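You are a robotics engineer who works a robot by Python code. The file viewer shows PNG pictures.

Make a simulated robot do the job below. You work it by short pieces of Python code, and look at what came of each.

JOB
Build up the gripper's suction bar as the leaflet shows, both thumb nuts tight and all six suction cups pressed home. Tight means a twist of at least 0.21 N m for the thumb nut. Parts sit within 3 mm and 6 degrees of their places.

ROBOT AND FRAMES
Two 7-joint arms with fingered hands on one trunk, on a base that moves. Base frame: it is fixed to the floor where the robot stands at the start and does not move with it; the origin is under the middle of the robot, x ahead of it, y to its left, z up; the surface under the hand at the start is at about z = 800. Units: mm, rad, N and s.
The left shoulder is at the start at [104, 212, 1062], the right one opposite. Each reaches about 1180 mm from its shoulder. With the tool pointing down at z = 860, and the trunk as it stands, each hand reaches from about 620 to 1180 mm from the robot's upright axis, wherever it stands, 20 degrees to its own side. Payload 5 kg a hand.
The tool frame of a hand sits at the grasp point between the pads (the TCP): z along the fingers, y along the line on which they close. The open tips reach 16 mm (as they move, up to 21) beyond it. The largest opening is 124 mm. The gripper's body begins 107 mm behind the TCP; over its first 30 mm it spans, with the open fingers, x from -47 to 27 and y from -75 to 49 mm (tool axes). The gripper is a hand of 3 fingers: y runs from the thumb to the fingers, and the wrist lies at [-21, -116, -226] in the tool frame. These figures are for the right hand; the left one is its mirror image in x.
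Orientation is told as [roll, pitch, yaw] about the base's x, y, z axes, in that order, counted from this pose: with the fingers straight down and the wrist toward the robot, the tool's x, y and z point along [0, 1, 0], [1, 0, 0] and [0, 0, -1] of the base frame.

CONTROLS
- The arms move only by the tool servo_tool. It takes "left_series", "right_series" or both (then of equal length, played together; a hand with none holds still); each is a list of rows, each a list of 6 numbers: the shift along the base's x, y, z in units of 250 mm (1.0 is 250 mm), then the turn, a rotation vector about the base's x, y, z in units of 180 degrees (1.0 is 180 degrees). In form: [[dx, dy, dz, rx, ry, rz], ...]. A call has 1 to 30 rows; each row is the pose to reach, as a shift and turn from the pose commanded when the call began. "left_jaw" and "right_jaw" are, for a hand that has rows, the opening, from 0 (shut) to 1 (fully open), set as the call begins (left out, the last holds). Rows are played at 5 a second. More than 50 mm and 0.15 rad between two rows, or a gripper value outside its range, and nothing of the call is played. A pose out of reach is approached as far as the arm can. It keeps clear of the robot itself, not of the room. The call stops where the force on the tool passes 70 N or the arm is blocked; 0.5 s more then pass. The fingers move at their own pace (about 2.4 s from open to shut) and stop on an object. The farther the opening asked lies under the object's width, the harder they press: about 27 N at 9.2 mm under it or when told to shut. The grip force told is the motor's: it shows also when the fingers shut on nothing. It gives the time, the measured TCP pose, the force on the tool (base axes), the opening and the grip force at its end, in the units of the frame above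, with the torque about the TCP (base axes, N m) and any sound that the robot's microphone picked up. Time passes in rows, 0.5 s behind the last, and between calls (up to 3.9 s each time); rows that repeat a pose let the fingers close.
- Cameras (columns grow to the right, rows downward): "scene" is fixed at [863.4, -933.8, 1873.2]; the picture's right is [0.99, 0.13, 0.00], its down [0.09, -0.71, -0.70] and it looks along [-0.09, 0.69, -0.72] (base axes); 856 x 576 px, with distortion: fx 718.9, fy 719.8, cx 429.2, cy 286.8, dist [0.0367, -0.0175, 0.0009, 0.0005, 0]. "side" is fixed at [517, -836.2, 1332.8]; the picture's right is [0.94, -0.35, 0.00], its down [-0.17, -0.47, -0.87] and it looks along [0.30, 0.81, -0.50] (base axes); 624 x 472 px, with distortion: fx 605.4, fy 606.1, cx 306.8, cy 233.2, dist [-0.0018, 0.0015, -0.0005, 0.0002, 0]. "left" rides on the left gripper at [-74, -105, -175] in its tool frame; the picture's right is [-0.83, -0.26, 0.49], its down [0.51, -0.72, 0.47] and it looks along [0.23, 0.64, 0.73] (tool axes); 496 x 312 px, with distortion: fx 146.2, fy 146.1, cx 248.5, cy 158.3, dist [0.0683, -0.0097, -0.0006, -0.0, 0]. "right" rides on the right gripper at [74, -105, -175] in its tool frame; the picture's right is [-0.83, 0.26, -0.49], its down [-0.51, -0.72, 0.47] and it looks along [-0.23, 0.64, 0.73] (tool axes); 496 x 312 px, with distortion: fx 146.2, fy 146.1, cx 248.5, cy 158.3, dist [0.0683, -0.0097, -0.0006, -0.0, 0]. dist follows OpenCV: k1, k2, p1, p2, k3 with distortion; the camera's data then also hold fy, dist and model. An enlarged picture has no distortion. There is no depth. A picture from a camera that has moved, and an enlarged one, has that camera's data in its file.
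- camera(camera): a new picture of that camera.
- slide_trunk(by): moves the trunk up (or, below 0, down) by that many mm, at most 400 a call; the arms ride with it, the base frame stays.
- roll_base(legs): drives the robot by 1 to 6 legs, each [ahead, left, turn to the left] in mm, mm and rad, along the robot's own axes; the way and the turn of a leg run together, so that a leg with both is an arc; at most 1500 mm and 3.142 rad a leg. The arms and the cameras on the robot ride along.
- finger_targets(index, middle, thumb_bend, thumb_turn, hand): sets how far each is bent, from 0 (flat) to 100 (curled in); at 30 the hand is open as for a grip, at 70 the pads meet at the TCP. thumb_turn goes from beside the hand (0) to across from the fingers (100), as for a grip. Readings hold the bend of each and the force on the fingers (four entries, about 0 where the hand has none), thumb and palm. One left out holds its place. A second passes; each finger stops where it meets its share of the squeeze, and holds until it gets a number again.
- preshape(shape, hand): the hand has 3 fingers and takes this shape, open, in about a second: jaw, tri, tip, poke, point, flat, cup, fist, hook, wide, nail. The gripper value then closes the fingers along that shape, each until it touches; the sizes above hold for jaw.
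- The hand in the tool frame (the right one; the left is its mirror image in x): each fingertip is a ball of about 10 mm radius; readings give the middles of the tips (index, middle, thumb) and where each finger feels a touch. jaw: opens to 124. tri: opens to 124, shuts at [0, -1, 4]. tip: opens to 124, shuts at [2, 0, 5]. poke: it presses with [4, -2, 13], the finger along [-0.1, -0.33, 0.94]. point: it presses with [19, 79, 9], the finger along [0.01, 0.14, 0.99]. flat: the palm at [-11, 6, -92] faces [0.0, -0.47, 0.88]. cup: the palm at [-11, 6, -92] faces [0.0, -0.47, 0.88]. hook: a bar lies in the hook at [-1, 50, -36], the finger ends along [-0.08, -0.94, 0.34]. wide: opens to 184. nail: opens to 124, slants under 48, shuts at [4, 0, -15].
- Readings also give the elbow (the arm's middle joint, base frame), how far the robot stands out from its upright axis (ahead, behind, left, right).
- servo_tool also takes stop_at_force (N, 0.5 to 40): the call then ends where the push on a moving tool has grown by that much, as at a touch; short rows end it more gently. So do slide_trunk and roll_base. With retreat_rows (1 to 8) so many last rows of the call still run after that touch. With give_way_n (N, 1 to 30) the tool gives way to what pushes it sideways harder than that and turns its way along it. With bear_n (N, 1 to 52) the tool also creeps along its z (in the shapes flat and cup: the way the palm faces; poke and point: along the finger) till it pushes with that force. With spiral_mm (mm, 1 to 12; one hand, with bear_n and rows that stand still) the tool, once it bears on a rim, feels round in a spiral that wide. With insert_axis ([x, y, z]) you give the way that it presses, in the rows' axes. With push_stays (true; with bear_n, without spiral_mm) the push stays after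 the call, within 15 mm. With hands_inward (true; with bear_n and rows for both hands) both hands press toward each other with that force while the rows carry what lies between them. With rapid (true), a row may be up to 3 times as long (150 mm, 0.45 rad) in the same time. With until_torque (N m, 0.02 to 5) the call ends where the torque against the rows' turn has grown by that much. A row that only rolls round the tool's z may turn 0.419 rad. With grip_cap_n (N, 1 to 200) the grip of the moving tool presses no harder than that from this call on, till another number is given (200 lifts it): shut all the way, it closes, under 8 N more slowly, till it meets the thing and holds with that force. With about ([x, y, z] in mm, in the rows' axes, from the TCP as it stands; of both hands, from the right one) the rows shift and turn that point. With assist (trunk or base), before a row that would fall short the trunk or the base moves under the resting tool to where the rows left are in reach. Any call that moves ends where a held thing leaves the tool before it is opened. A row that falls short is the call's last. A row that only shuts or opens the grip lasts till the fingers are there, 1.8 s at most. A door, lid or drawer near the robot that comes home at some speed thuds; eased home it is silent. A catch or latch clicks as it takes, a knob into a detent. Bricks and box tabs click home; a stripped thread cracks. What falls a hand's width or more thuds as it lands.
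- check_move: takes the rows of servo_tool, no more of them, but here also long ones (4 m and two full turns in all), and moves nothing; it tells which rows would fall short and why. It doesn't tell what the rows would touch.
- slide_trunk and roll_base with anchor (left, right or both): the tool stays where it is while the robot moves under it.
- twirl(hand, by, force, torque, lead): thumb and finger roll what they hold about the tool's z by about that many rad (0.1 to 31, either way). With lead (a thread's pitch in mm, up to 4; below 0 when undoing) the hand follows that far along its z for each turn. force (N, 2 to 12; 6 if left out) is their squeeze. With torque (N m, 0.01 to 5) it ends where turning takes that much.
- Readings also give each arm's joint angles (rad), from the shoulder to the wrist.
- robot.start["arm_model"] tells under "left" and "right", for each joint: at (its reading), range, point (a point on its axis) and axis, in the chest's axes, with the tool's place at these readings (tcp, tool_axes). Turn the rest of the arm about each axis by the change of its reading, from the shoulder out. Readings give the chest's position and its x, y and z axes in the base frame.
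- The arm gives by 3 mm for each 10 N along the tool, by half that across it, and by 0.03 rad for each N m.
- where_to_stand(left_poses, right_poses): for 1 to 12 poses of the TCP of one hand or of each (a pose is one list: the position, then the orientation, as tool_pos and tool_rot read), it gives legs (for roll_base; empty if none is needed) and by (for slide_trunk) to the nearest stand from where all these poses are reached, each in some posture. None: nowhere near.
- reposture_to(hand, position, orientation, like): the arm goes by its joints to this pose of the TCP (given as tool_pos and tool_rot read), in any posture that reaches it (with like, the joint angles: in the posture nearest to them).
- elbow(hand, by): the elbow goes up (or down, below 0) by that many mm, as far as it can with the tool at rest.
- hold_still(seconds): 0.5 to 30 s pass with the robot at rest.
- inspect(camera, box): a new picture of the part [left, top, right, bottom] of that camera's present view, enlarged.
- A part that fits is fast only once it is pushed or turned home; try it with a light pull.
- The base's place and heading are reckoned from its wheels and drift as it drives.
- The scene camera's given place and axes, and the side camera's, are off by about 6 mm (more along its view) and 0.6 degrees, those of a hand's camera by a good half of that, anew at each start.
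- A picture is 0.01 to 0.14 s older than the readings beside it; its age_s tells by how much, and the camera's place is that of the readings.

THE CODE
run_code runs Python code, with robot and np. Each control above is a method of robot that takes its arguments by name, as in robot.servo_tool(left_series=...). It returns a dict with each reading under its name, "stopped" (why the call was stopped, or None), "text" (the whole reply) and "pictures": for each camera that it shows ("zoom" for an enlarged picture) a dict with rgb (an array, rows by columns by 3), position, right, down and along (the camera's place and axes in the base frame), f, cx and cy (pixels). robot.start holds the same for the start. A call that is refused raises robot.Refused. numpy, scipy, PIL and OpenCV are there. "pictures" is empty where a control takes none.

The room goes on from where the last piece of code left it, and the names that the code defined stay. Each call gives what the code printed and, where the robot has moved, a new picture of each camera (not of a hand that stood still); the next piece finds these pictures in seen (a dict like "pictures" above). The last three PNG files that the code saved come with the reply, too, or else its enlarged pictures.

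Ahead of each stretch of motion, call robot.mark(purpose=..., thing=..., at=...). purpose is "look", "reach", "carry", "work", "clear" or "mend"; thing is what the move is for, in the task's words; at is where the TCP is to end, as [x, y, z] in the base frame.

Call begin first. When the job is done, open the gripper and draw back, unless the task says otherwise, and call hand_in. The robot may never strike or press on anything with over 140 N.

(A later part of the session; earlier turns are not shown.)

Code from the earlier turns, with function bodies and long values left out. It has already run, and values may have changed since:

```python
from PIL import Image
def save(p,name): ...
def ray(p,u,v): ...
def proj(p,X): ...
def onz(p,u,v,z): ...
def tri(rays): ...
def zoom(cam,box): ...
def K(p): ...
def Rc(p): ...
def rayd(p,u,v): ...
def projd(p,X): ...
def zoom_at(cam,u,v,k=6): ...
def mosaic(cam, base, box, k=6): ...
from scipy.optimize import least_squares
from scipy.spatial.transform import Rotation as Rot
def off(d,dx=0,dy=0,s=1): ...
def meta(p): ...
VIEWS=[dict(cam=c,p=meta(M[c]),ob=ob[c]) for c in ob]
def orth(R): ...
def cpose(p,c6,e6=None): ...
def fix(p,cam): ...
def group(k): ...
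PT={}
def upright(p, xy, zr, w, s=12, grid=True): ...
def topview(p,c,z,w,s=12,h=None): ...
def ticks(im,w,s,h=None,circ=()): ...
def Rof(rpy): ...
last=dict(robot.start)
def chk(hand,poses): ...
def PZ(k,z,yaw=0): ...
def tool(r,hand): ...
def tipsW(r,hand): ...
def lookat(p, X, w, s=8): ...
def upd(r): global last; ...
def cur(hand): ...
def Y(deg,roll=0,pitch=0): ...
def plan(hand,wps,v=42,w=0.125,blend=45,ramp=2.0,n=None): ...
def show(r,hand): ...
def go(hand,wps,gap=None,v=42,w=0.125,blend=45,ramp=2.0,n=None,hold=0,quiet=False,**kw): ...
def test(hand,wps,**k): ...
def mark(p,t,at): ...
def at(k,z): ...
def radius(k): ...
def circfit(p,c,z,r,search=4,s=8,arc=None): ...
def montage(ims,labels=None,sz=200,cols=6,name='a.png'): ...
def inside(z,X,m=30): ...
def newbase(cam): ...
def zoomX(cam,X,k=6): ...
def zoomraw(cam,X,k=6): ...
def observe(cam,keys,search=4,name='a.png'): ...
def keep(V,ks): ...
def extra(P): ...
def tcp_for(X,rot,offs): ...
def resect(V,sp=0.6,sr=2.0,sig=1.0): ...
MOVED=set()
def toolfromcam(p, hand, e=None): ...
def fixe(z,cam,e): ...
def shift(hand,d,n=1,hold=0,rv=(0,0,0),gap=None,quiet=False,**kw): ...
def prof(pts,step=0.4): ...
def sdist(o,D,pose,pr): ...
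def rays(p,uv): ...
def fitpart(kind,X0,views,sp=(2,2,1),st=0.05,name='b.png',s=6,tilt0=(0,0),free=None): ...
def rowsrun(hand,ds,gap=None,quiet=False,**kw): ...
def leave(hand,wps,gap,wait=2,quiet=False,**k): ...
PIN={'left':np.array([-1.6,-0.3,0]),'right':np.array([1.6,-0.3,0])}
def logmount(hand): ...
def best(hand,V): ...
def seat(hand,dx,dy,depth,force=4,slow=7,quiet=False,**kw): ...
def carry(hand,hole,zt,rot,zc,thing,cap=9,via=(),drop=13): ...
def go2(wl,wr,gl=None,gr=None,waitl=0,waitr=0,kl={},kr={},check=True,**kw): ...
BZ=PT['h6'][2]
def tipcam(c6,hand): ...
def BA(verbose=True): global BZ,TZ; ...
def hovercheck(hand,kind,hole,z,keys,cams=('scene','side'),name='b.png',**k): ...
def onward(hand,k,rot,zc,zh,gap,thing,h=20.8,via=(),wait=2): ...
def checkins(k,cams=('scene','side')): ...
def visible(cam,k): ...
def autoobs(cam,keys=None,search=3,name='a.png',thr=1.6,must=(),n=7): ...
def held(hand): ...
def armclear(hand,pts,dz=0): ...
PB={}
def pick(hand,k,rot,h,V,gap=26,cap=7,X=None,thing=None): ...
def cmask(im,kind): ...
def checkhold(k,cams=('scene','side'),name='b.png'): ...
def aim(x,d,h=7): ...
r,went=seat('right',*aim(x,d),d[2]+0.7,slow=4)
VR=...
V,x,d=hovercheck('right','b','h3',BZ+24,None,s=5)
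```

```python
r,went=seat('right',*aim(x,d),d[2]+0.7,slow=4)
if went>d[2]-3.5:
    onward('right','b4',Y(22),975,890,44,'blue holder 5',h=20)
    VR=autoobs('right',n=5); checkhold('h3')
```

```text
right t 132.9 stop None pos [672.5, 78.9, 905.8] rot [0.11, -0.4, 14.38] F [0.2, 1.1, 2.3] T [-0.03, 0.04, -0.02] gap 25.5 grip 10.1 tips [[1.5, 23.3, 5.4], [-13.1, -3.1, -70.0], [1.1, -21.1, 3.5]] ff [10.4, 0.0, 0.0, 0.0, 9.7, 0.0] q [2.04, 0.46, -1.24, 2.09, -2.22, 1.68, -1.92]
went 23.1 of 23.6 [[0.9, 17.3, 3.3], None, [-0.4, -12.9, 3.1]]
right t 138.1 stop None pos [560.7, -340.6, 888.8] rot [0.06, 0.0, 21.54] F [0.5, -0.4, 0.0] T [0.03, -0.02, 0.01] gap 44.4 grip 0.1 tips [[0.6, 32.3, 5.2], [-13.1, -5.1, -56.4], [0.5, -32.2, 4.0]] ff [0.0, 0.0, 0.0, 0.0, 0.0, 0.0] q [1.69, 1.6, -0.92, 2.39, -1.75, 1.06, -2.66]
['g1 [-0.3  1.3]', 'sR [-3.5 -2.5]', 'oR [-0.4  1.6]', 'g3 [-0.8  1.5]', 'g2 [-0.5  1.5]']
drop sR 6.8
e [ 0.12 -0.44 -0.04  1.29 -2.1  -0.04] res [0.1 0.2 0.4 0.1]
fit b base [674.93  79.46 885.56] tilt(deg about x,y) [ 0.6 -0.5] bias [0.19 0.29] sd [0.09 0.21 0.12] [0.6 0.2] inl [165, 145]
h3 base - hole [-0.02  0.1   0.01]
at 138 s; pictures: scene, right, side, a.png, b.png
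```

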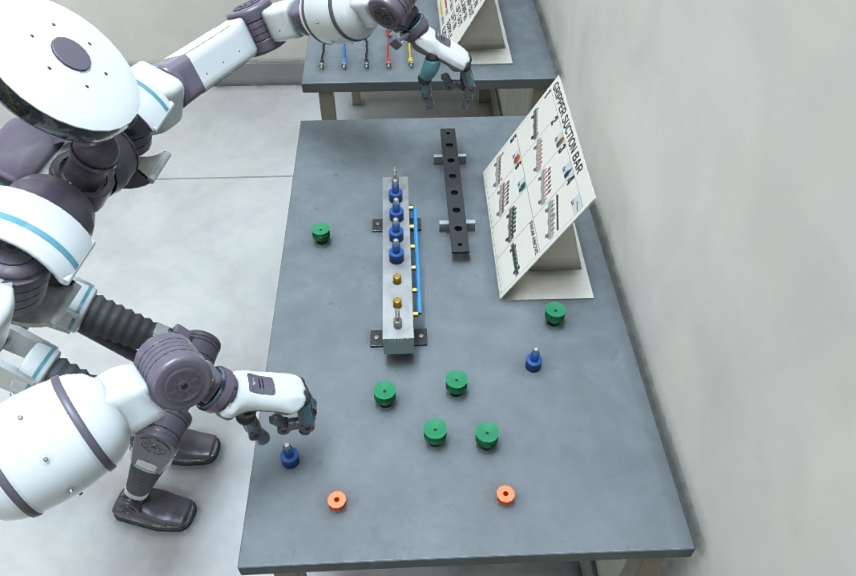

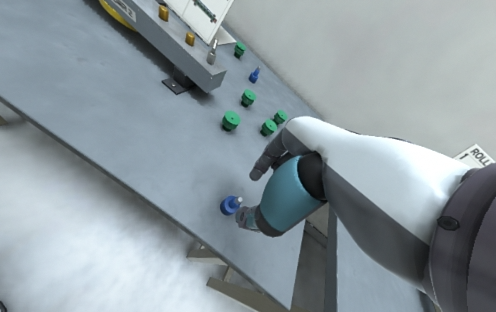

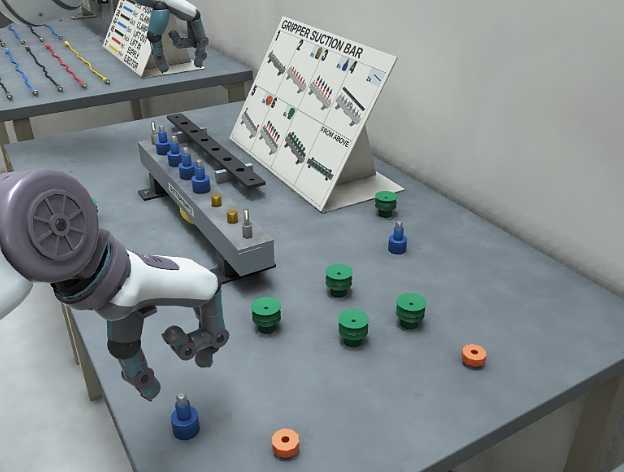

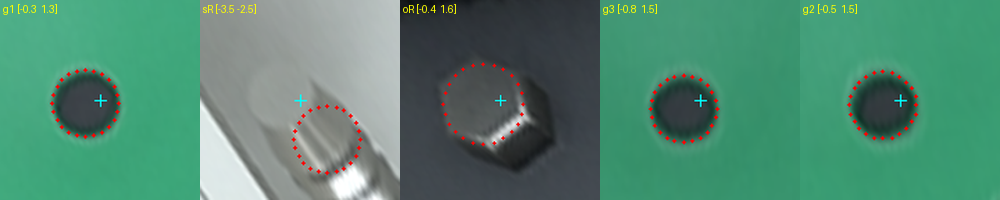

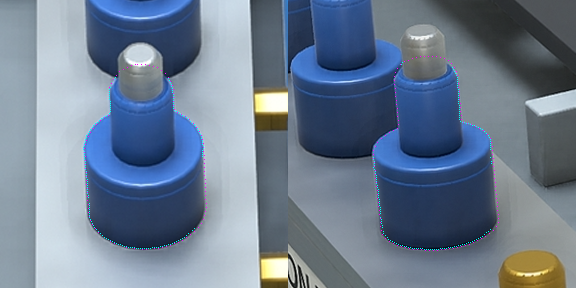

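```python
r=pick('right','b4',Y(22),20.5,VR,gap=42,X=PB['b4']); assert 20<last['right_finger_gap']<32
carry('right','h2',BZ+20+23,Y(13),970,'blue holder 5',cap=11,drop=23)
V,x,d=hovercheck('right','b','h2',BZ+24,None,s=5)
```

```text
tool by cam [ 559.46 -339.79  889.12] read [ 560.7 -340.6  888.8]
d [ -0.66   0.53 -68.15]
right t 141.5 stop None pos [557.4, -338.6, 820.5] rot [0.0, 0.0, 22.0] F [0.1, 0.3, 0.2] T [0.02, 0.0, -0.05] gap 25.0 grip 6.7 tips [[2.4, 23.2, 5.5], [-12.9, -4.6, -69.0], [0.1, -22.6, 3.3]] ff [5.8, 0.0, 0.0, 0.1, 5.5, 0.1] q [1.58, 1.61, -1.0, 2.4, -1.91, 0.92, -2.62]
[[0.6, 16.1, 4.3], None, [-2.6, -14.2, 3.4]]
right t 145.6 stop None pos [687.4, 19.4, 929.1] rot [-0.06, -0.11, 13.24] F [0.2, -0.5, 0.5] T [0.0, 0.01, -0.02] gap 23.7 grip 4.7 tips [[2.4, 23.2, 5.5], [-12.9, -3.3, -70.4], [0.2, -22.4, 4.2]] ff [4.3, 0.0, 0.0, 0.0, 4.2, 0.1] q [2.03, 0.56, -1.16, 2.11, -2.17, 1.68, -2.01]
[685.6  18.  928.6] [[0.1, 14.3, 4.9], None, [-0.3, -14.1, 2.6]]
['sR [-0.2 -0.3]', 'oR [-0.5 -0.5]', 'oL [-0.8 -0.5]', 't0 [-0.9 -0.3]', 't1 [-1.  -0.4]', 'g1 [-0.2 -0.7]', 't2 [-1.2 -0.6]']
e [ 0.32  0.07 -0.13 -0.99 -0.39 -1.46] res [0.1 0.2 0.1 0.  0.1 0.2 0.2]
fit b base [686.78  18.93 909.65] tilt(deg about x,y) [0.1 1.7] bias [-0.12 -0.18  0.24] sd [0.08 0.11 0.08] [0.3 0.2] inl [142, 141, 121]
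base - hole [ 1.37  0.75 24.09]
tool by cam [687.08  19.29 929.58] read [687.4  19.4 929.1]
at 146 s; pictures: scene, right, side, a.png, b.png
```

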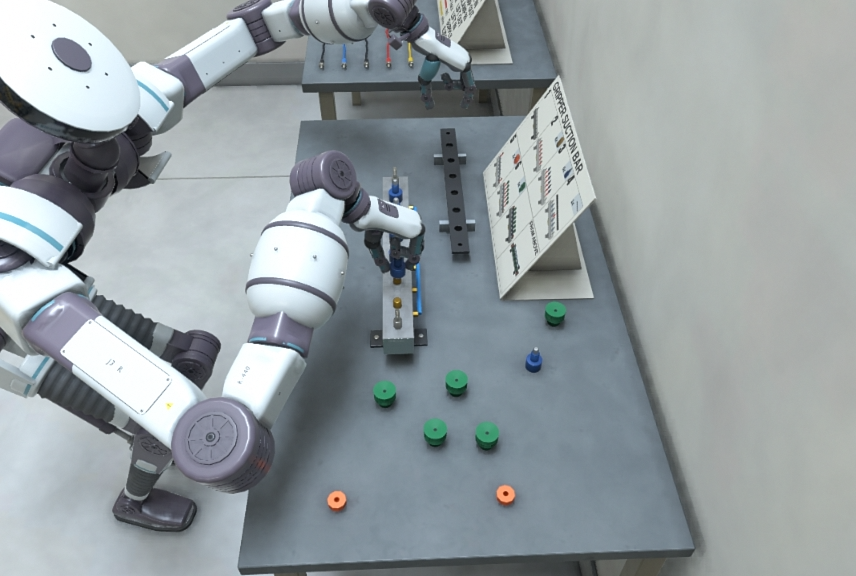

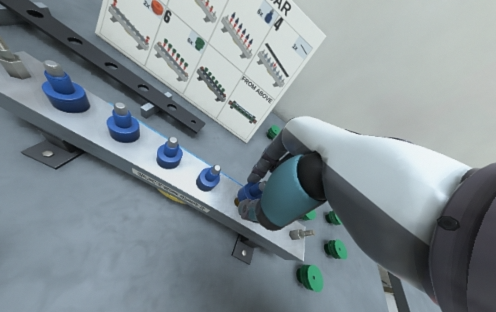

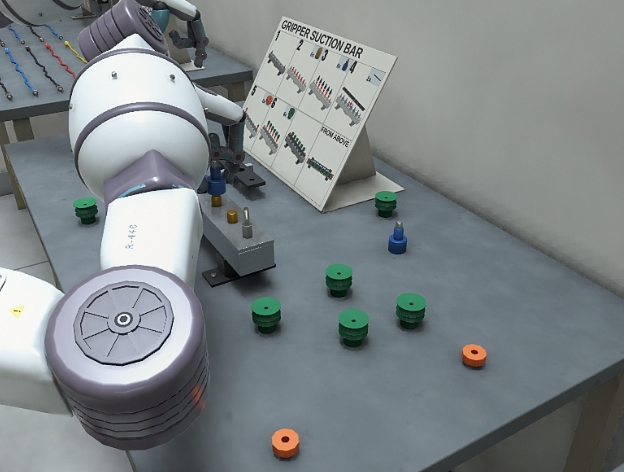

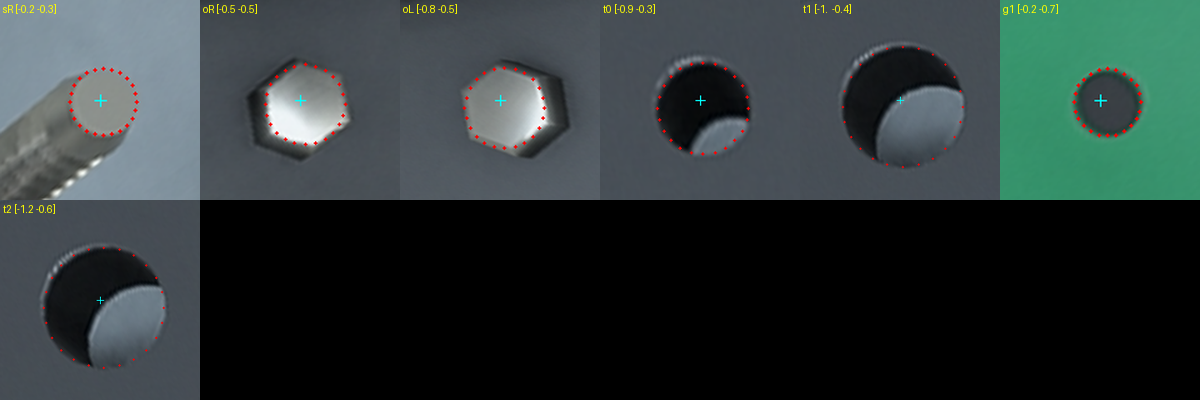

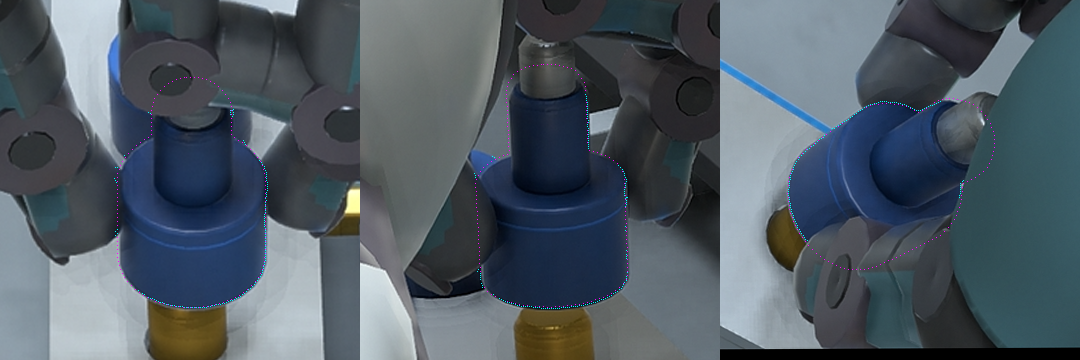

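```python
r,went=seat('right',*aim(x,d),d[2]+0.7,slow=4)
if went>d[2]-3.5:
    onward('right','b5',Y(10),980,890,44,'blue holder 6',h=20)
    VR=autoobs('right',n=5); checkhold('h2',cams=('scene',))
```

```text
right t 147.5 stop None pos [684.7, 18.4, 904.9] rot [-0.06, -0.11, 13.35] F [-0.2, 0.4, 1.9] T [0.0, -0.03, -0.01] gap 23.3 grip 4.8 tips [[2.4, 21.9, 4.6], [-13.3, -3.4, -68.9], [0.2, -22.4, 4.2]] ff [4.4, 0.0, 0.0, 0.0, 4.6, 0.0] q [2.0, 0.58, -1.18, 2.12, -2.2, 1.66, -2.0]
went 24.2 of 24.8 [[-0.1, 15.0, 4.5], None, [-1.6, -14.2, 2.9]]
right t 152.2 stop None pos [960.0, -91.0, 888.0] rot [-0.06, 0.34, 10.08] F [1.0, -0.8, -0.6] T [-0.02, 0.0, 0.0] gap 41.4 grip 0.0 tips [[0.5, 31.9, 5.3], [-11.7, -3.6, -57.4], [0.4, -32.9, 4.8]] ff [0.0, 0.0, 0.0, 0.0, 0.0, 0.1] q [2.04, 0.52, -1.18, 1.39, -2.16, 1.32, -2.51]
['g5 [-0.2 -0.1]']
e [ 0.05  0.06  0.05 -0.27  0.   -0.1 ] res [0.1]
fit b base [686.01  19.47 887.01] tilt(deg about x,y) [-1.5 -0.2] bias [0.09] sd [0.35 0.75 0.75] [0.9 0.6] inl [35]
h2 base - hole [0.6  1.29 1.45]
at 152 s; pictures: scene, right, side, a.png, b.png
```

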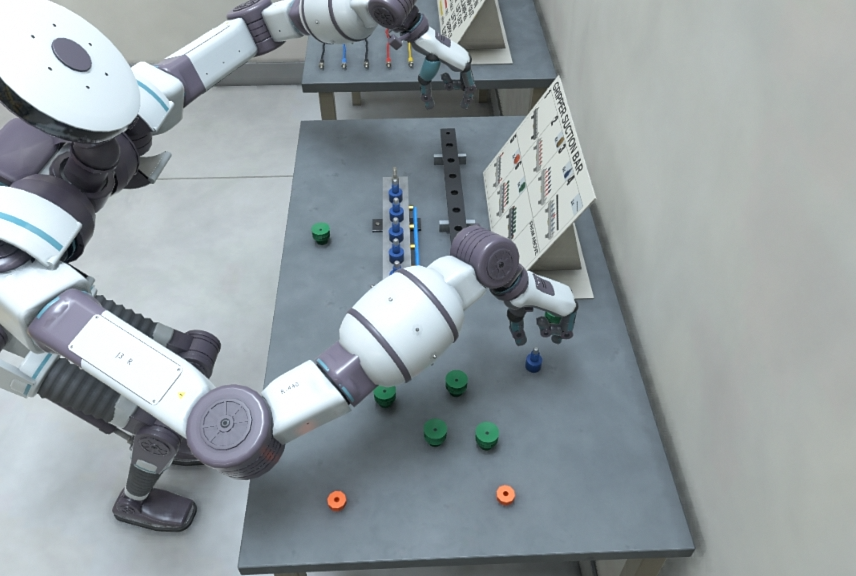

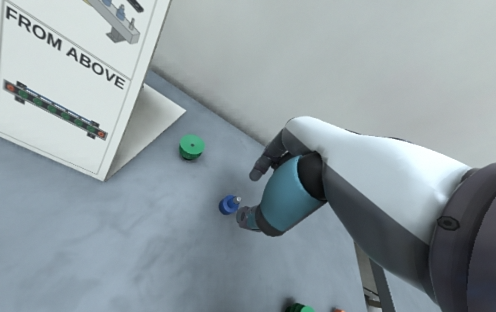

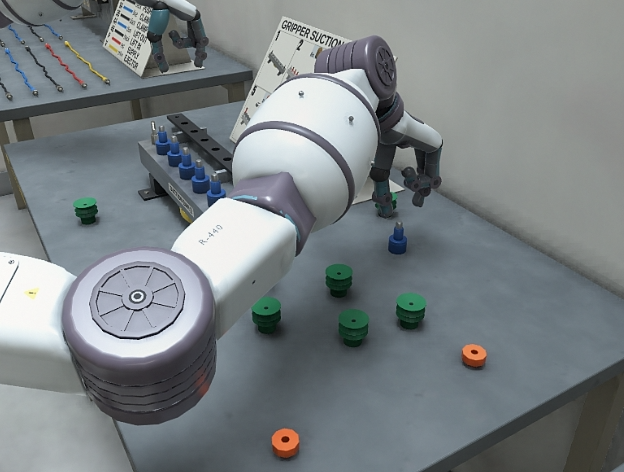

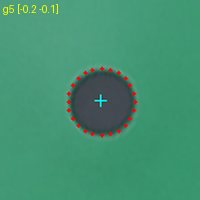

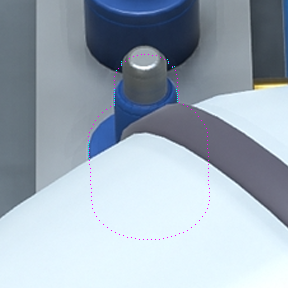

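```python
armclear('right',[PT['sR'],at('h1',902),at('h2',939)],dz=-68)
r=pick('right','b5',Y(10),20.5,VR,gap=42,X=PB['b5']); assert 20<last['right_finger_gap']<32
carry('right','h1',BZ+20+23,Y(12),975,'blue holder 6',cap=11,drop=23)
V,x,d=hovercheck('right','b','h1',BZ+24,None,s=5)
```

```text
elbow [ 531.2 -418.2  935.2] wrist [ 851. -132. 1047.] [(0.75, 154.0), (0.8, 211.0), (0.89, 243.0)]
tool by cam [960.03 -90.45 888.67] read [960. -91. 888.]
d [ -0.94   3.13 -67.6 ]
right t 155.4 stop None pos [958.8, -86.8, 821.1] rot [-0.06, -0.17, 9.57] F [-0.4, -0.2, -0.3] T [0.0, -0.04, -0.03] gap 24.9 grip 6.8 tips [[1.5, 20.4, 5.2], [-12.2, -4.5, -67.9], [-0.1, -22.7, 3.0]] ff [6.9, 0.0, 0.1, 0.1, 6.5, 0.0] q [1.96, 0.52, -1.2, 1.41, -2.23, 1.25, -2.47]
[[1.9, 14.5, 3.8], None, [0.0, -15.5, 1.5]]
right t 158.9 stop None pos [697.6, -42.5, 929.1] rot [-0.11, -0.11, 12.26] F [-0.3, 0.6, 0.4] T [-0.01, -0.01, 0.02] gap 24.1 grip 10.5 tips [[1.5, 20.4, 5.2], [-12.2, -3.2, -70.9], [1.3, -22.5, 3.4]] ff [11.1, 0.0, 0.0, 0.0, 10.8, 0.0] q [2.03, 0.7, -1.14, 2.13, -2.13, 1.63, -2.07]
[696.6 -43.8 928.6] [[2.1, 14.1, 4.1], None, [0.6, -14.6, 2.1]]
['oR [-1.8 -0.7]', 'g1 [-1.4 -1.3]', 't0 [-1.3  0.6]', 't1 [-1.4  0.8]', 'g3 [-1.  -1.3]', 't2 [-1.5  1. ]', 't3 [-1.7  1.2]']
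e [ 1.77  0.33 -1.3  -0.51 -1.09 -0.72] res [0.5 0.4 0.2 0.2 0.  0.1 0.3]
fit b base [696.02 -41.19 911.05] tilt(deg about x,y) [-0.   3.1] bias [0.16 0.06 0.25] sd [0.07 0.09 0.07] [0.3 0.2] inl [157, 157, 145]
base - hole [ 0.2   1.8  25.49]
tool by cam [697.43 -42.1  929.32] read [697.6 -42.5 929.1]
at 159 s; pictures: scene, right, side, a.png, b.png
```

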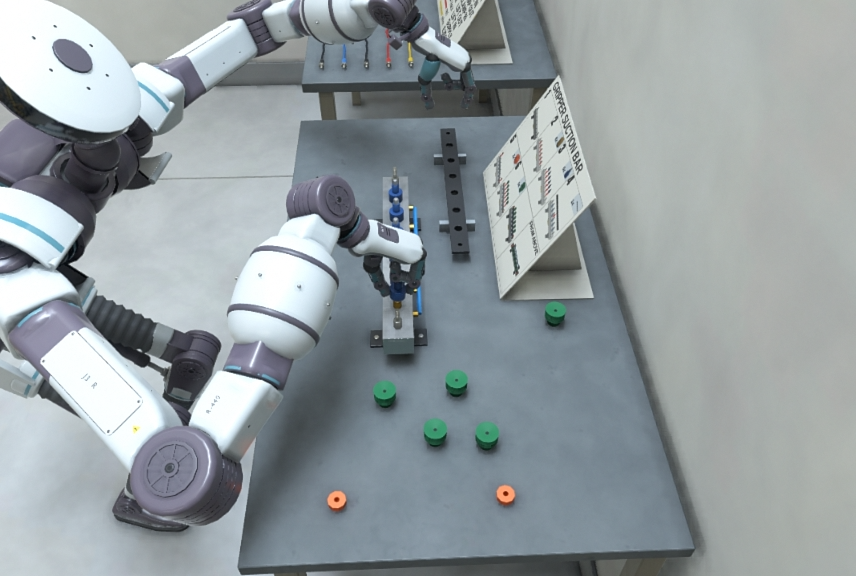

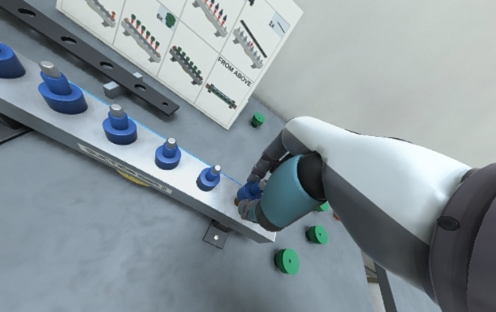

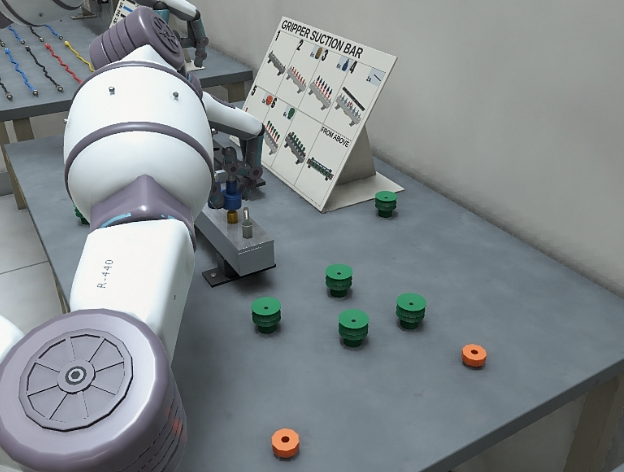

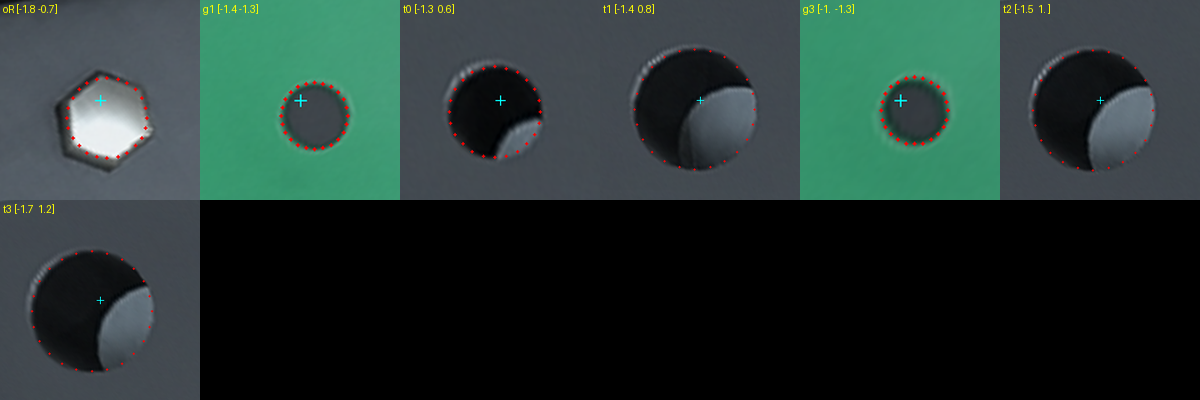

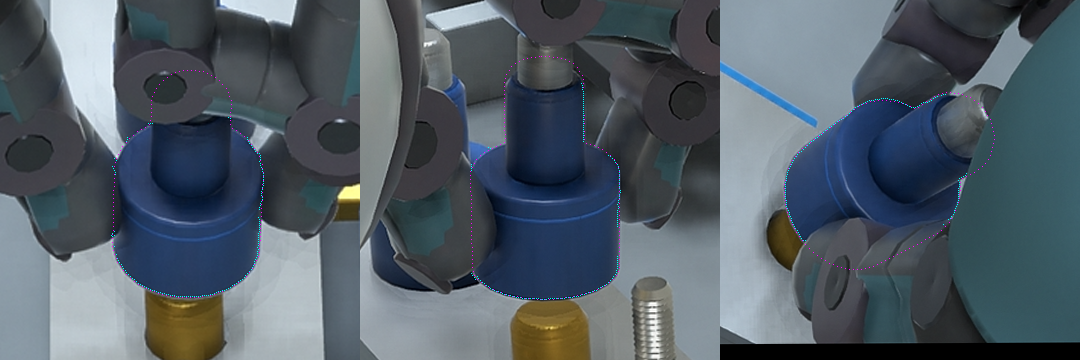

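```python
r,went=seat('right',*aim(x,d),d[2]+0.7,slow=4)
SC=np.mean([PT['t%d'%i] for i in range(8)],0); u=PT['t7']-PT['t0']; SYAW=np.degrees(np.arctan2(-u[0],u[1])); ub=PT['sL']-PT['sR']; BYAW=np.degrees(np.arctan2(-ub[0],ub[1]))
print(SC,SYAW,BYAW,np.linalg.norm(u),np.linalg.norm(ub))
if went>d[2]-3.5:
    rot=Y(SYAW); tl=tcp_for([SC[0],SC[1],872],rot,[4,0,0]); p,_=cur('right'); tr=tcp_for(at('n2',900),Y(0),PIN['right'])
    mark('clear','blue holder 6',tr)
    leave('right',[([p[0],p[1],985],None),([tr[0],tr[1],985],Y(0)),(tr,Y(0))],gap=44)
    mark('reach','black strip',tl-[0,0,38])
    upd(robot.preshape(shape='jaw',hand='left'))
    go('left',[([tl[0],tl[1],930],rot),(tl,rot)],gap=54)
    for k in ['h1','h2','h3','h4','h5','h6']: PB[k]=checkhold(k,name=None)[:3]
    VL=autoobs('left',['t0','t1','t2','t3','t6','t7','oL','sL'])
```

```text
right t 160.9 stop None pos [696.0, -44.4, 902.7] rot [-0.11, -0.11, 12.26] F [0.5, 0.5, 1.5] T [-0.02, -0.05, 0.0] gap 24.4 grip 11.1 tips [[2.2, 20.4, 4.5], [-12.2, -3.2, -70.9], [1.3, -22.5, 3.4]] ff [11.4, 0.1, 0.0, 0.0, 10.7, 0.1] q [1.99, 0.71, -1.16, 2.15, -2.17, 1.61, -2.06]
went 26.4 of 26.2 [[2.5, 14.7, 3.8], None, [0.4, -14.8, 1.0]]
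[757.52991799 398.73048527 833.57798138] 9.677216438562896 9.648161443534937 413.8447244194924 414.17874975267824
right t 165.7 stop None pos [921.4, -365.1, 899.1] rot [0.11, 0.46, 0.11] F [0.3, 0.6, -0.1] T [-0.02, 0.0, -0.01] gap 43.7 grip 0.0 tips [[-0.1, 31.8, 4.6], [-13.4, -5.0, -57.2], [-0.3, -33.2, 3.0]] ff [0.0, 0.0, 0.1, 0.0, 0.1, 0.0] q [1.97, 0.9, -1.06, 1.49, -2.07, 1.31, -2.63]
left t 168.4 stop None pos [758.5, 395.4, 874.0] rot [0.17, 0.29, 9.8] F [0.0, 0.8, -0.6] T [0.01, -0.04, 0.03] gap 53.3 grip 0.1 tips [[-7.7, 36.7, 5.3], [15.8, 36.9, 5.2], [-0.5, -36.9, 4.2]] ff [0.1, 0.1, 0.1, 0.1, 0.1, 0.0] q [1.8, 1.21, -0.99, 1.97, 1.02, -1.38, 0.87]
fit b base [695.18 -44.17 886.04] tilt(deg about x,y) [-0.6 -0.6] bias [0.25 0.19] sd [0.1  0.27 0.2 ] [0.6 0.2] inl [139, 75]
h1 base - hole [-0.64 -1.18  0.48]
fit b base [686.42  17.94 885.54] tilt(deg about x,y) [-1.1 -0.5] bias [0.24 0.05] sd [0.1  0.23 0.13] [0.6 0.2] inl [139, 105]
h2 base - hole [ 1.01 -0.24 -0.01]
fit b base [675.02  79.43 885.53] tilt(deg about x,y) [ 0.3 -0.6] bias [0.19 0.26] sd [0.09 0.22 0.12] [0.6 0.2] inl [143, 136]
h3 base - hole [ 0.06  0.08 -0.02]
fit b base [664.94 140.3  885.5 ] tilt(deg about x,y) [-0.1 -0.7] bias [0.16 0.26] sd [0.09 0.24 0.12] [0.6 0.2] inl [141, 125]
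h4 base - hole [ 0.37 -0.15 -0.06]
fit b base [655.79 202.03 885.58] tilt(deg about x,y) [ 0.3 -0.3] bias [0.17 0.24] sd [0.11 0.26 0.13] [0.7 0.2] inl [133, 106]
h5 base - hole [1.59 0.45 0.02]
fit b base [644.26 263.46 885.53] tilt(deg about x,y) [-0.1 -0.6] bias [0.2  0.24] sd [0.09 0.25 0.12] [0.5 0.2] inl [143, 163]
h6 base - hole [ 0.46  0.8  -0.03]
['t0 [-1.6  0.7]', 't1 [-1.7  0.3]', 't2 [-1.5 -0.2]', 't3 [-1.6 -0.6]', 't6 [-1.2 -3.3]', 't7 [-1.  -3.7]']
e [ 0.22 -0.32  1.85 -0.61  2.38 -0.29] res [0.3 0.4 0.2 0.8 0.8 0.3]
at 168 s; pictures: scene, right, left, side, a.png
```

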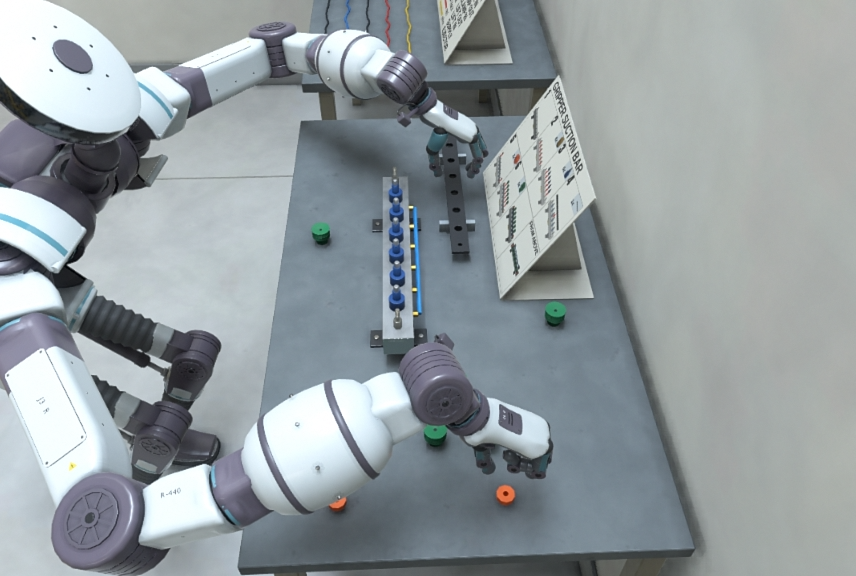

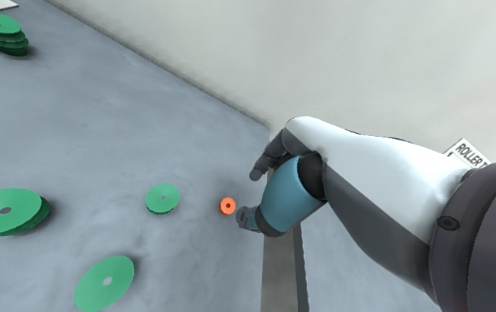

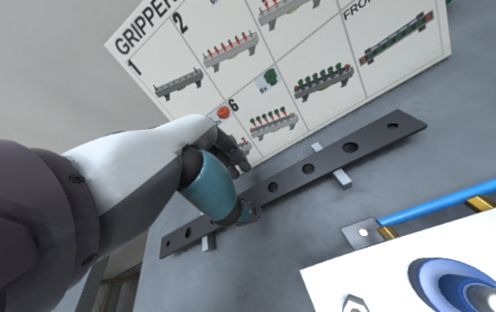

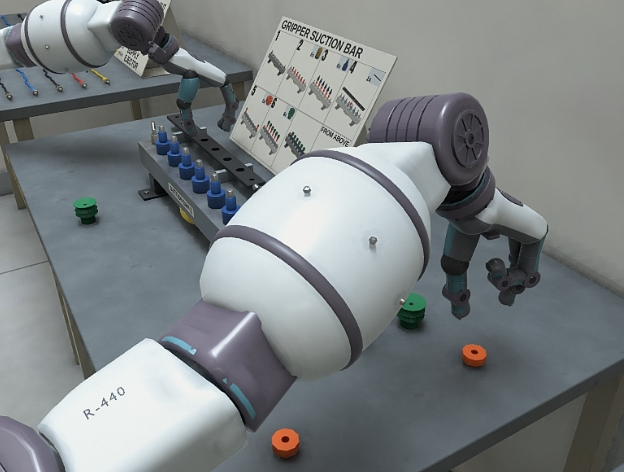

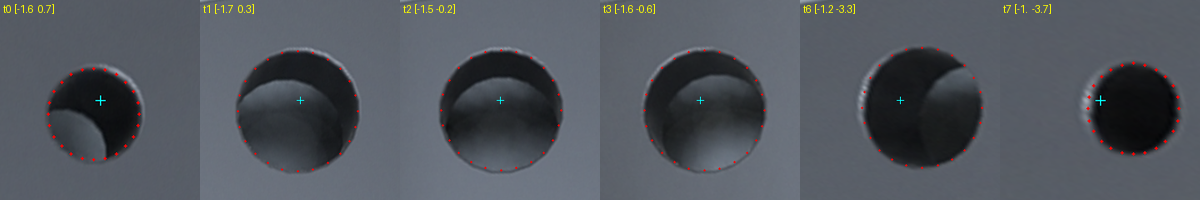

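```python
pe=best('left',VL); rot=Y(SYAW)
tg=tcp_for([SC[0],SC[1],834.9],rot,[1.0,0.3,0]); d=tg-pe; print(d)
p,_=cur('left'); go('left',[(p+d*[1,1,.3],rot),(p+d,rot)],gap=50,v=20,blend=8,ramp=1.5)
VL=autoobs('left',['t0','t1','t2','t3','t6','t7']); pe=best('left',VL); print('tool - target',pe-tg)
T=pe+np.array(last['left_fingertips'])@tool(last,'left')[1].T; print(T.round(1))
zd=zoomX('side',SC); zs=zoomX('scene',SC)
Image.fromarray(np.hstack([lookat(zd,SC,55,5)['rgb'],lookat(zs,SC,55,5)['rgb']])).save('b.png')
```

```text
tool by cam [760.02 396.16 872.27] read [758.5 395.4 874. ]
[ -2.15964935   1.76576786 -37.88911069]
left t 169.7 stop None pos [756.7, 396.7, 834.5] rot [0.06, 0.29, 9.8] F [0.0, -0.2, 0.2] T [-0.04, -0.03, -0.01] gap 49.8 grip 0.1 tips [[-8.0, 35.2, 4.8], [16.5, 34.7, 4.6], [0.2, -35.8, 4.1]] ff [0.0, 0.0, 0.0, 0.0, 0.1, 0.1] q [1.74, 1.22, -1.0, 1.98, 0.97, -1.32, 0.89]
['t0 [0.2 1. ]', 't1 [0.1 0.7]', 't2 [0.1 0.7]', 't3 [0.1 0.6]', 't6 [-0.   0.3]', 't7 [0.  0.8]']
e [-0.26 -0.43  0.31 -0.47 -1.22 -0.29] res [0.5 0.5 0.2 0.2 0.5 0.4]
tool by cam [757.54 397.11 833.85] read [756.7 396.7 834.5]
tool - target [-0.11755834 -0.71070013 -0.85382258]
[[793.3 395.1 829.1]
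 [788.6 419.1 829.3]
 [722.  391.1 830.1]]
at 170 s; pictures: scene, left, side, a.png, b.png
```

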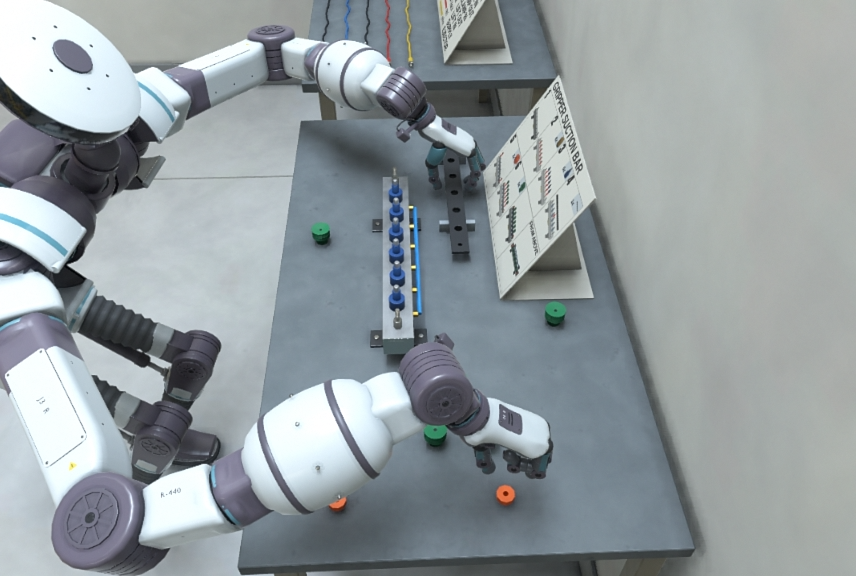

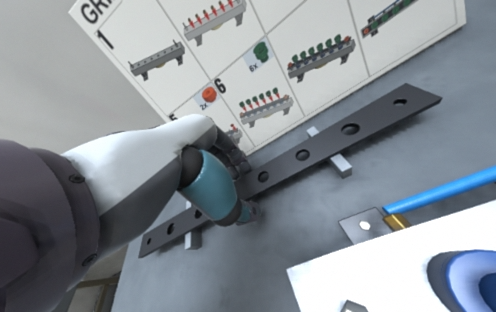

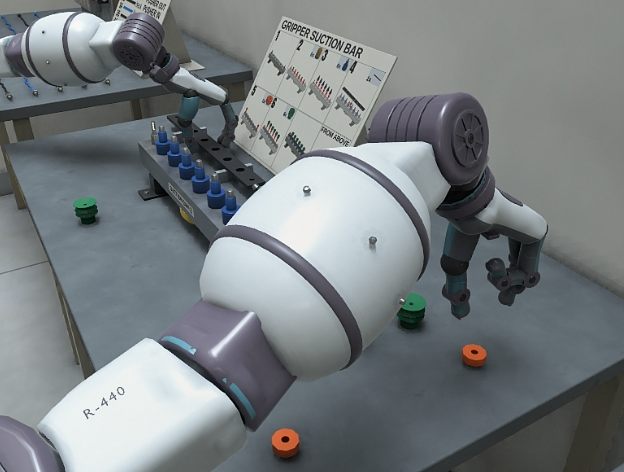

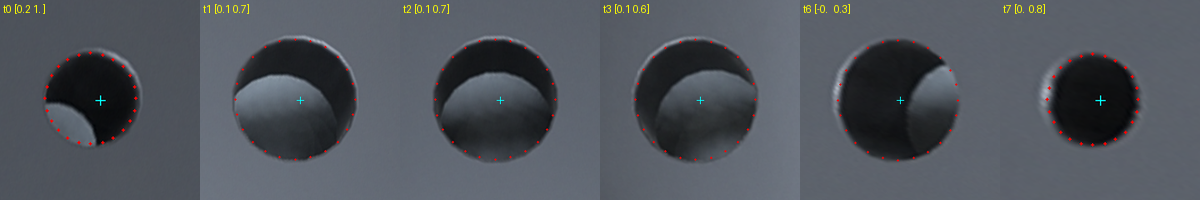

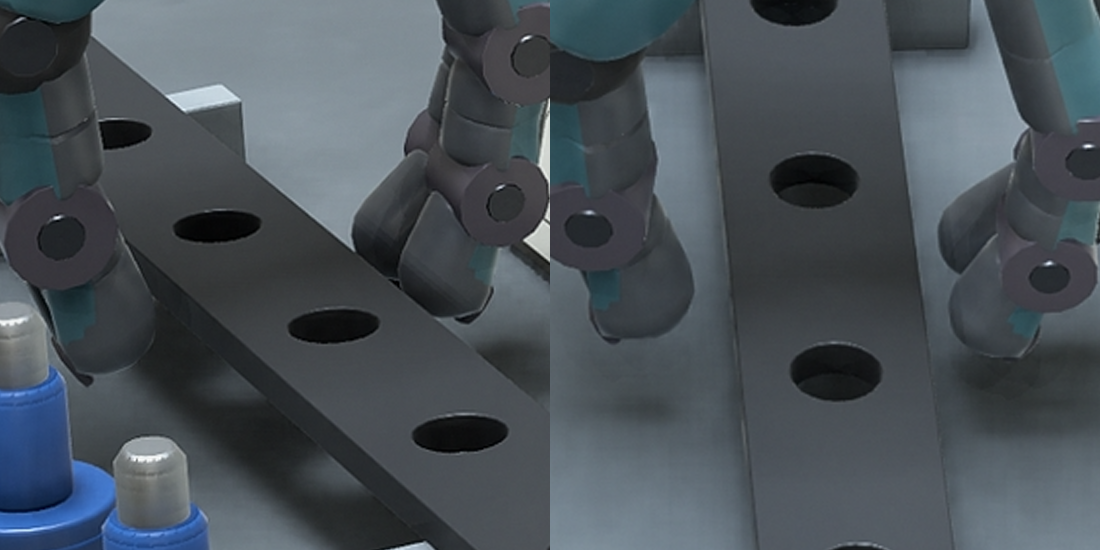

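```python
r=shift('left',[0,0.3,0.8],hold=3,gap=0,grip_cap_n=7); print(r.get('left_touch'))
r=shift('left',[0,0,0],hold=1,gap=0,grip_cap_n=16); print(r.get('left_touch'))
for i in range(8): MOVED.add('t%d'%i)
# strip model: hole tops along its axis
u=(PT['t7']-PT['t0']); u/=np.linalg.norm(u); SS=np.array([(PT['t%d'%i]-SC)@u for i in range(8)]); SS=(SS-SS[::-1])/2; print(SS.round(2))
ub=(PT['sL']-PT['sR']); ub/=np.linalg.norm(ub); BC=np.mean([PT[k] for k in ['h1','h2','h3','h4','h5','h6']],0); vb=np.array([ub[1],-ub[0],0])
for k in ['sR','h1','h2','h3','h4','h5','h6','sL']: print(k,round((PT[k]-BC)@ub,2),round((PT[k]-BC)@vb,2))
zd=zoomX('side',SC); zs=zoomX('scene',SC)
Image.fromarray(np.hstack([lookat(zd,SC,55,4)['rgb'],lookat(zs,SC,55,4)['rgb']])).save('b.png')
```

```text
left t 171.5 stop None pos [755.0, 397.8, 834.5] rot [0.06, 0.29, 9.8] F [0.5, 0.0, -0.9] T [-0.01, -0.02, 0.02] gap 35.2 grip 7.5 tips [[-7.8, 25.6, 5.7], [15.3, 26.3, 5.1], [-0.2, -28.1, 2.7]] ff [3.6, 2.0, 0.1, 0.0, 5.3, 0.0] q [1.74, 1.23, -1.0, 1.98, 0.98, -1.31, 0.89]
[[-8.1, 18.3, 4.7], [16.8, 17.5, 5.5], [-1.0, -19.6, 3.0]]
left t 172.2 stop None pos [755.0, 397.9, 834.5] rot [0.06, 0.29, 9.8] F [-0.2, 1.1, -0.1] T [-0.01, 0.0, -0.03] gap 32.4 grip 16.1 tips [[-8.7, 25.9, 4.4], [15.3, 26.3, 5.1], [-0.2, -28.1, 2.7]] ff [9.3, 5.3, 0.0, 0.0, 14.6, 0.0] q [1.74, 1.23, -1.0, 1.98, 0.98, -1.31, 0.89]
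[[-9.2, 17.6, 5.3], [16.4, 17.8, 5.0], [0.6, -20.1, 2.8]]
[-206.92 -155.13  -93.    -31.04   31.04   93.    155.13  206.92]
sR -207.29 0.03
h1 -155.06 0.04
h2 -93.01 0.03
h3 -30.95 -0.02
h4 31.02 -0.02
h5 93.02 0.0
h6 154.99 -0.02
sL 206.89 0.03
at 172 s; pictures: scene, left, side, b.png
```

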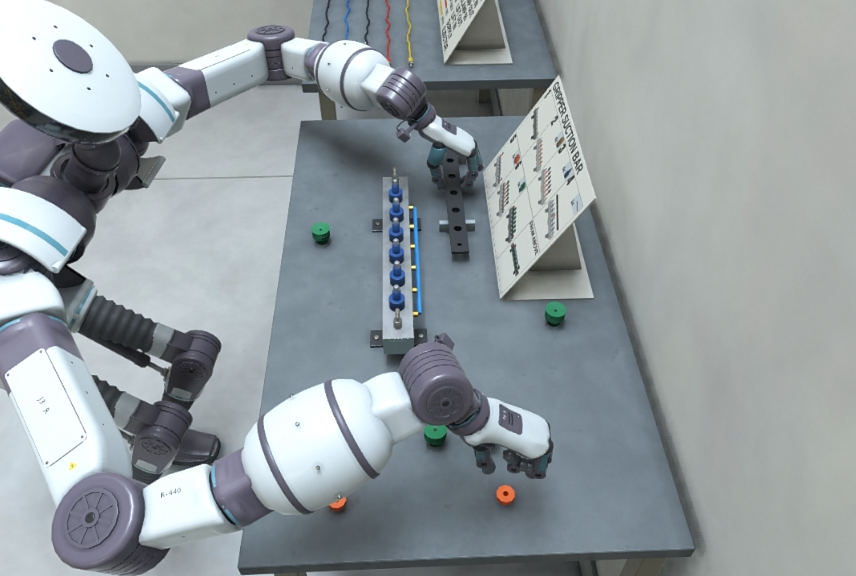

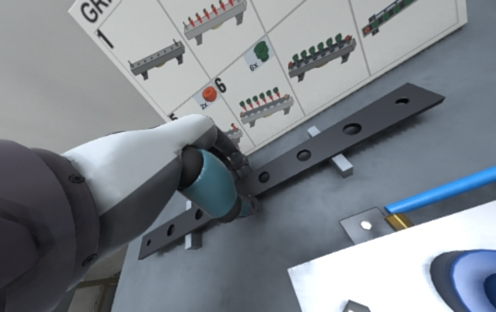

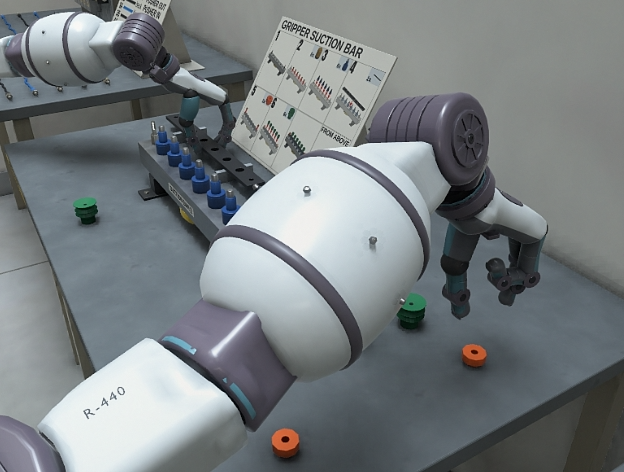

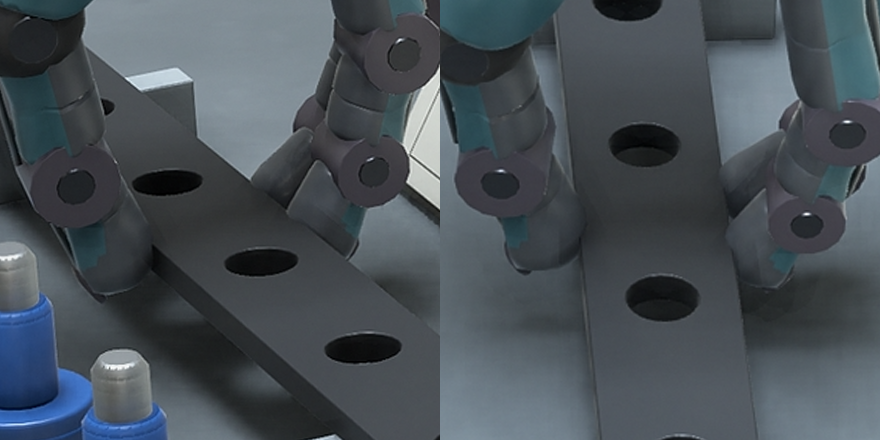

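```python
def fitstrip(C0,yaw0,views,search=4,pitch0=0,roll0=0,name='b.png',verbose=True):
    # views: list of (cam, e, hole indices). pose: centre of the top face, yaw, end-up slope, roll about the long axis
    def holes(x):
        a=Rot.from_euler('z',x[3]).as_matrix()@np.array([0,np.cos(x[4]),np.sin(x[4])]); return x[:3]+SS[:,None]*a
    x=np.r_[C0,np.radians(yaw0),np.radians(pitch0)]; zs={}
    for it in range(2):
        H=holes(x); obs=[]; ims=[]; lab=[]
        for cam,e,idx in views:
            for i in idx:
                z=next((z for z in zs.setdefault(cam,[]) if inside(z,H[i],60)),None)
                if z is None:
                    z=zoomraw(cam,H[i]); z=fixe(z,cam,e); zs[cam].append(z)
                X,sc,I=circfit(z,H[i],H[i][2],5 if i in(0,7) else 9,search if it==0 else 1.6)
                obs.append((z,i,proj(z,X))); ims.append(I); lab.append('%s %d'%(cam,i))
        def res(x): return np.concatenate([proj(z,holes(x)[i])-q for z,i,q in obs])
        so=least_squares(res,x,loss='cauchy',f_scale=1.0,x_scale=[1,1,1,.005,.005]); x=so.x
    rr=np.linalg.norm(res(x).reshape(-1,2),axis=1)
    montage(ims,['%s %.1f'%(l,r) for l,r in zip(lab,rr)],sz=130,cols=10,name=name)
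    print('strip centre',x[:3].round(2),'yaw',np.degrees(x[3]).round(3),'slope(left end up)',np.degrees(x[4]).round(3),'res',rr.round(1))
    return x,holes(x)
p,_=cur('left'); mark('carry','black strip',[BC[0],BC[1],915])
r=go('left',[(p+[0,0,140],None)],v=30,ramp=3); print(r.get('left_touch'))
p2,R2=tool(last,'left'); C0=SC+(p2-p); newbase('left')
x,H=fitstrip(C0,SYAW,[('scene',None,[0,1,2,3,6,7]),('side',None,[0,1,2,3]),('left',None,[0,1,2,3,6,7])],search=7)
```

```text
left t 174.2 stop None pos [755.2, 398.0, 974.2] rot [0.06, 0.17, 9.8] F [0.5, 0.1, -2.5] T [0.0, 0.01, -0.03] gap 32.4 grip 16.4 tips [[-8.7, 25.9, 4.4], [15.3, 26.3, 5.1], [-0.5, -27.6, 4.4]] ff [9.3, 5.2, 0.0, 0.1, 14.6, 0.1] q [1.92, 1.18, -0.9, 1.94, 1.11, -1.54, 0.8]
[[-8.6, 17.0, 5.1], [15.9, 18.6, 4.8], [-0.4, -19.9, 2.7]]
strip centre [754.6  397.76 973.52] yaw 9.914 slope(left end up) 0.055 res [0.1 0.5 0.5 0.7 1.6 2.  1.4 1.4 1.4 1.5 0.6 1.  1.  1.3 1.  0.7]
at 174 s; pictures: scene, left, side, b.png
```

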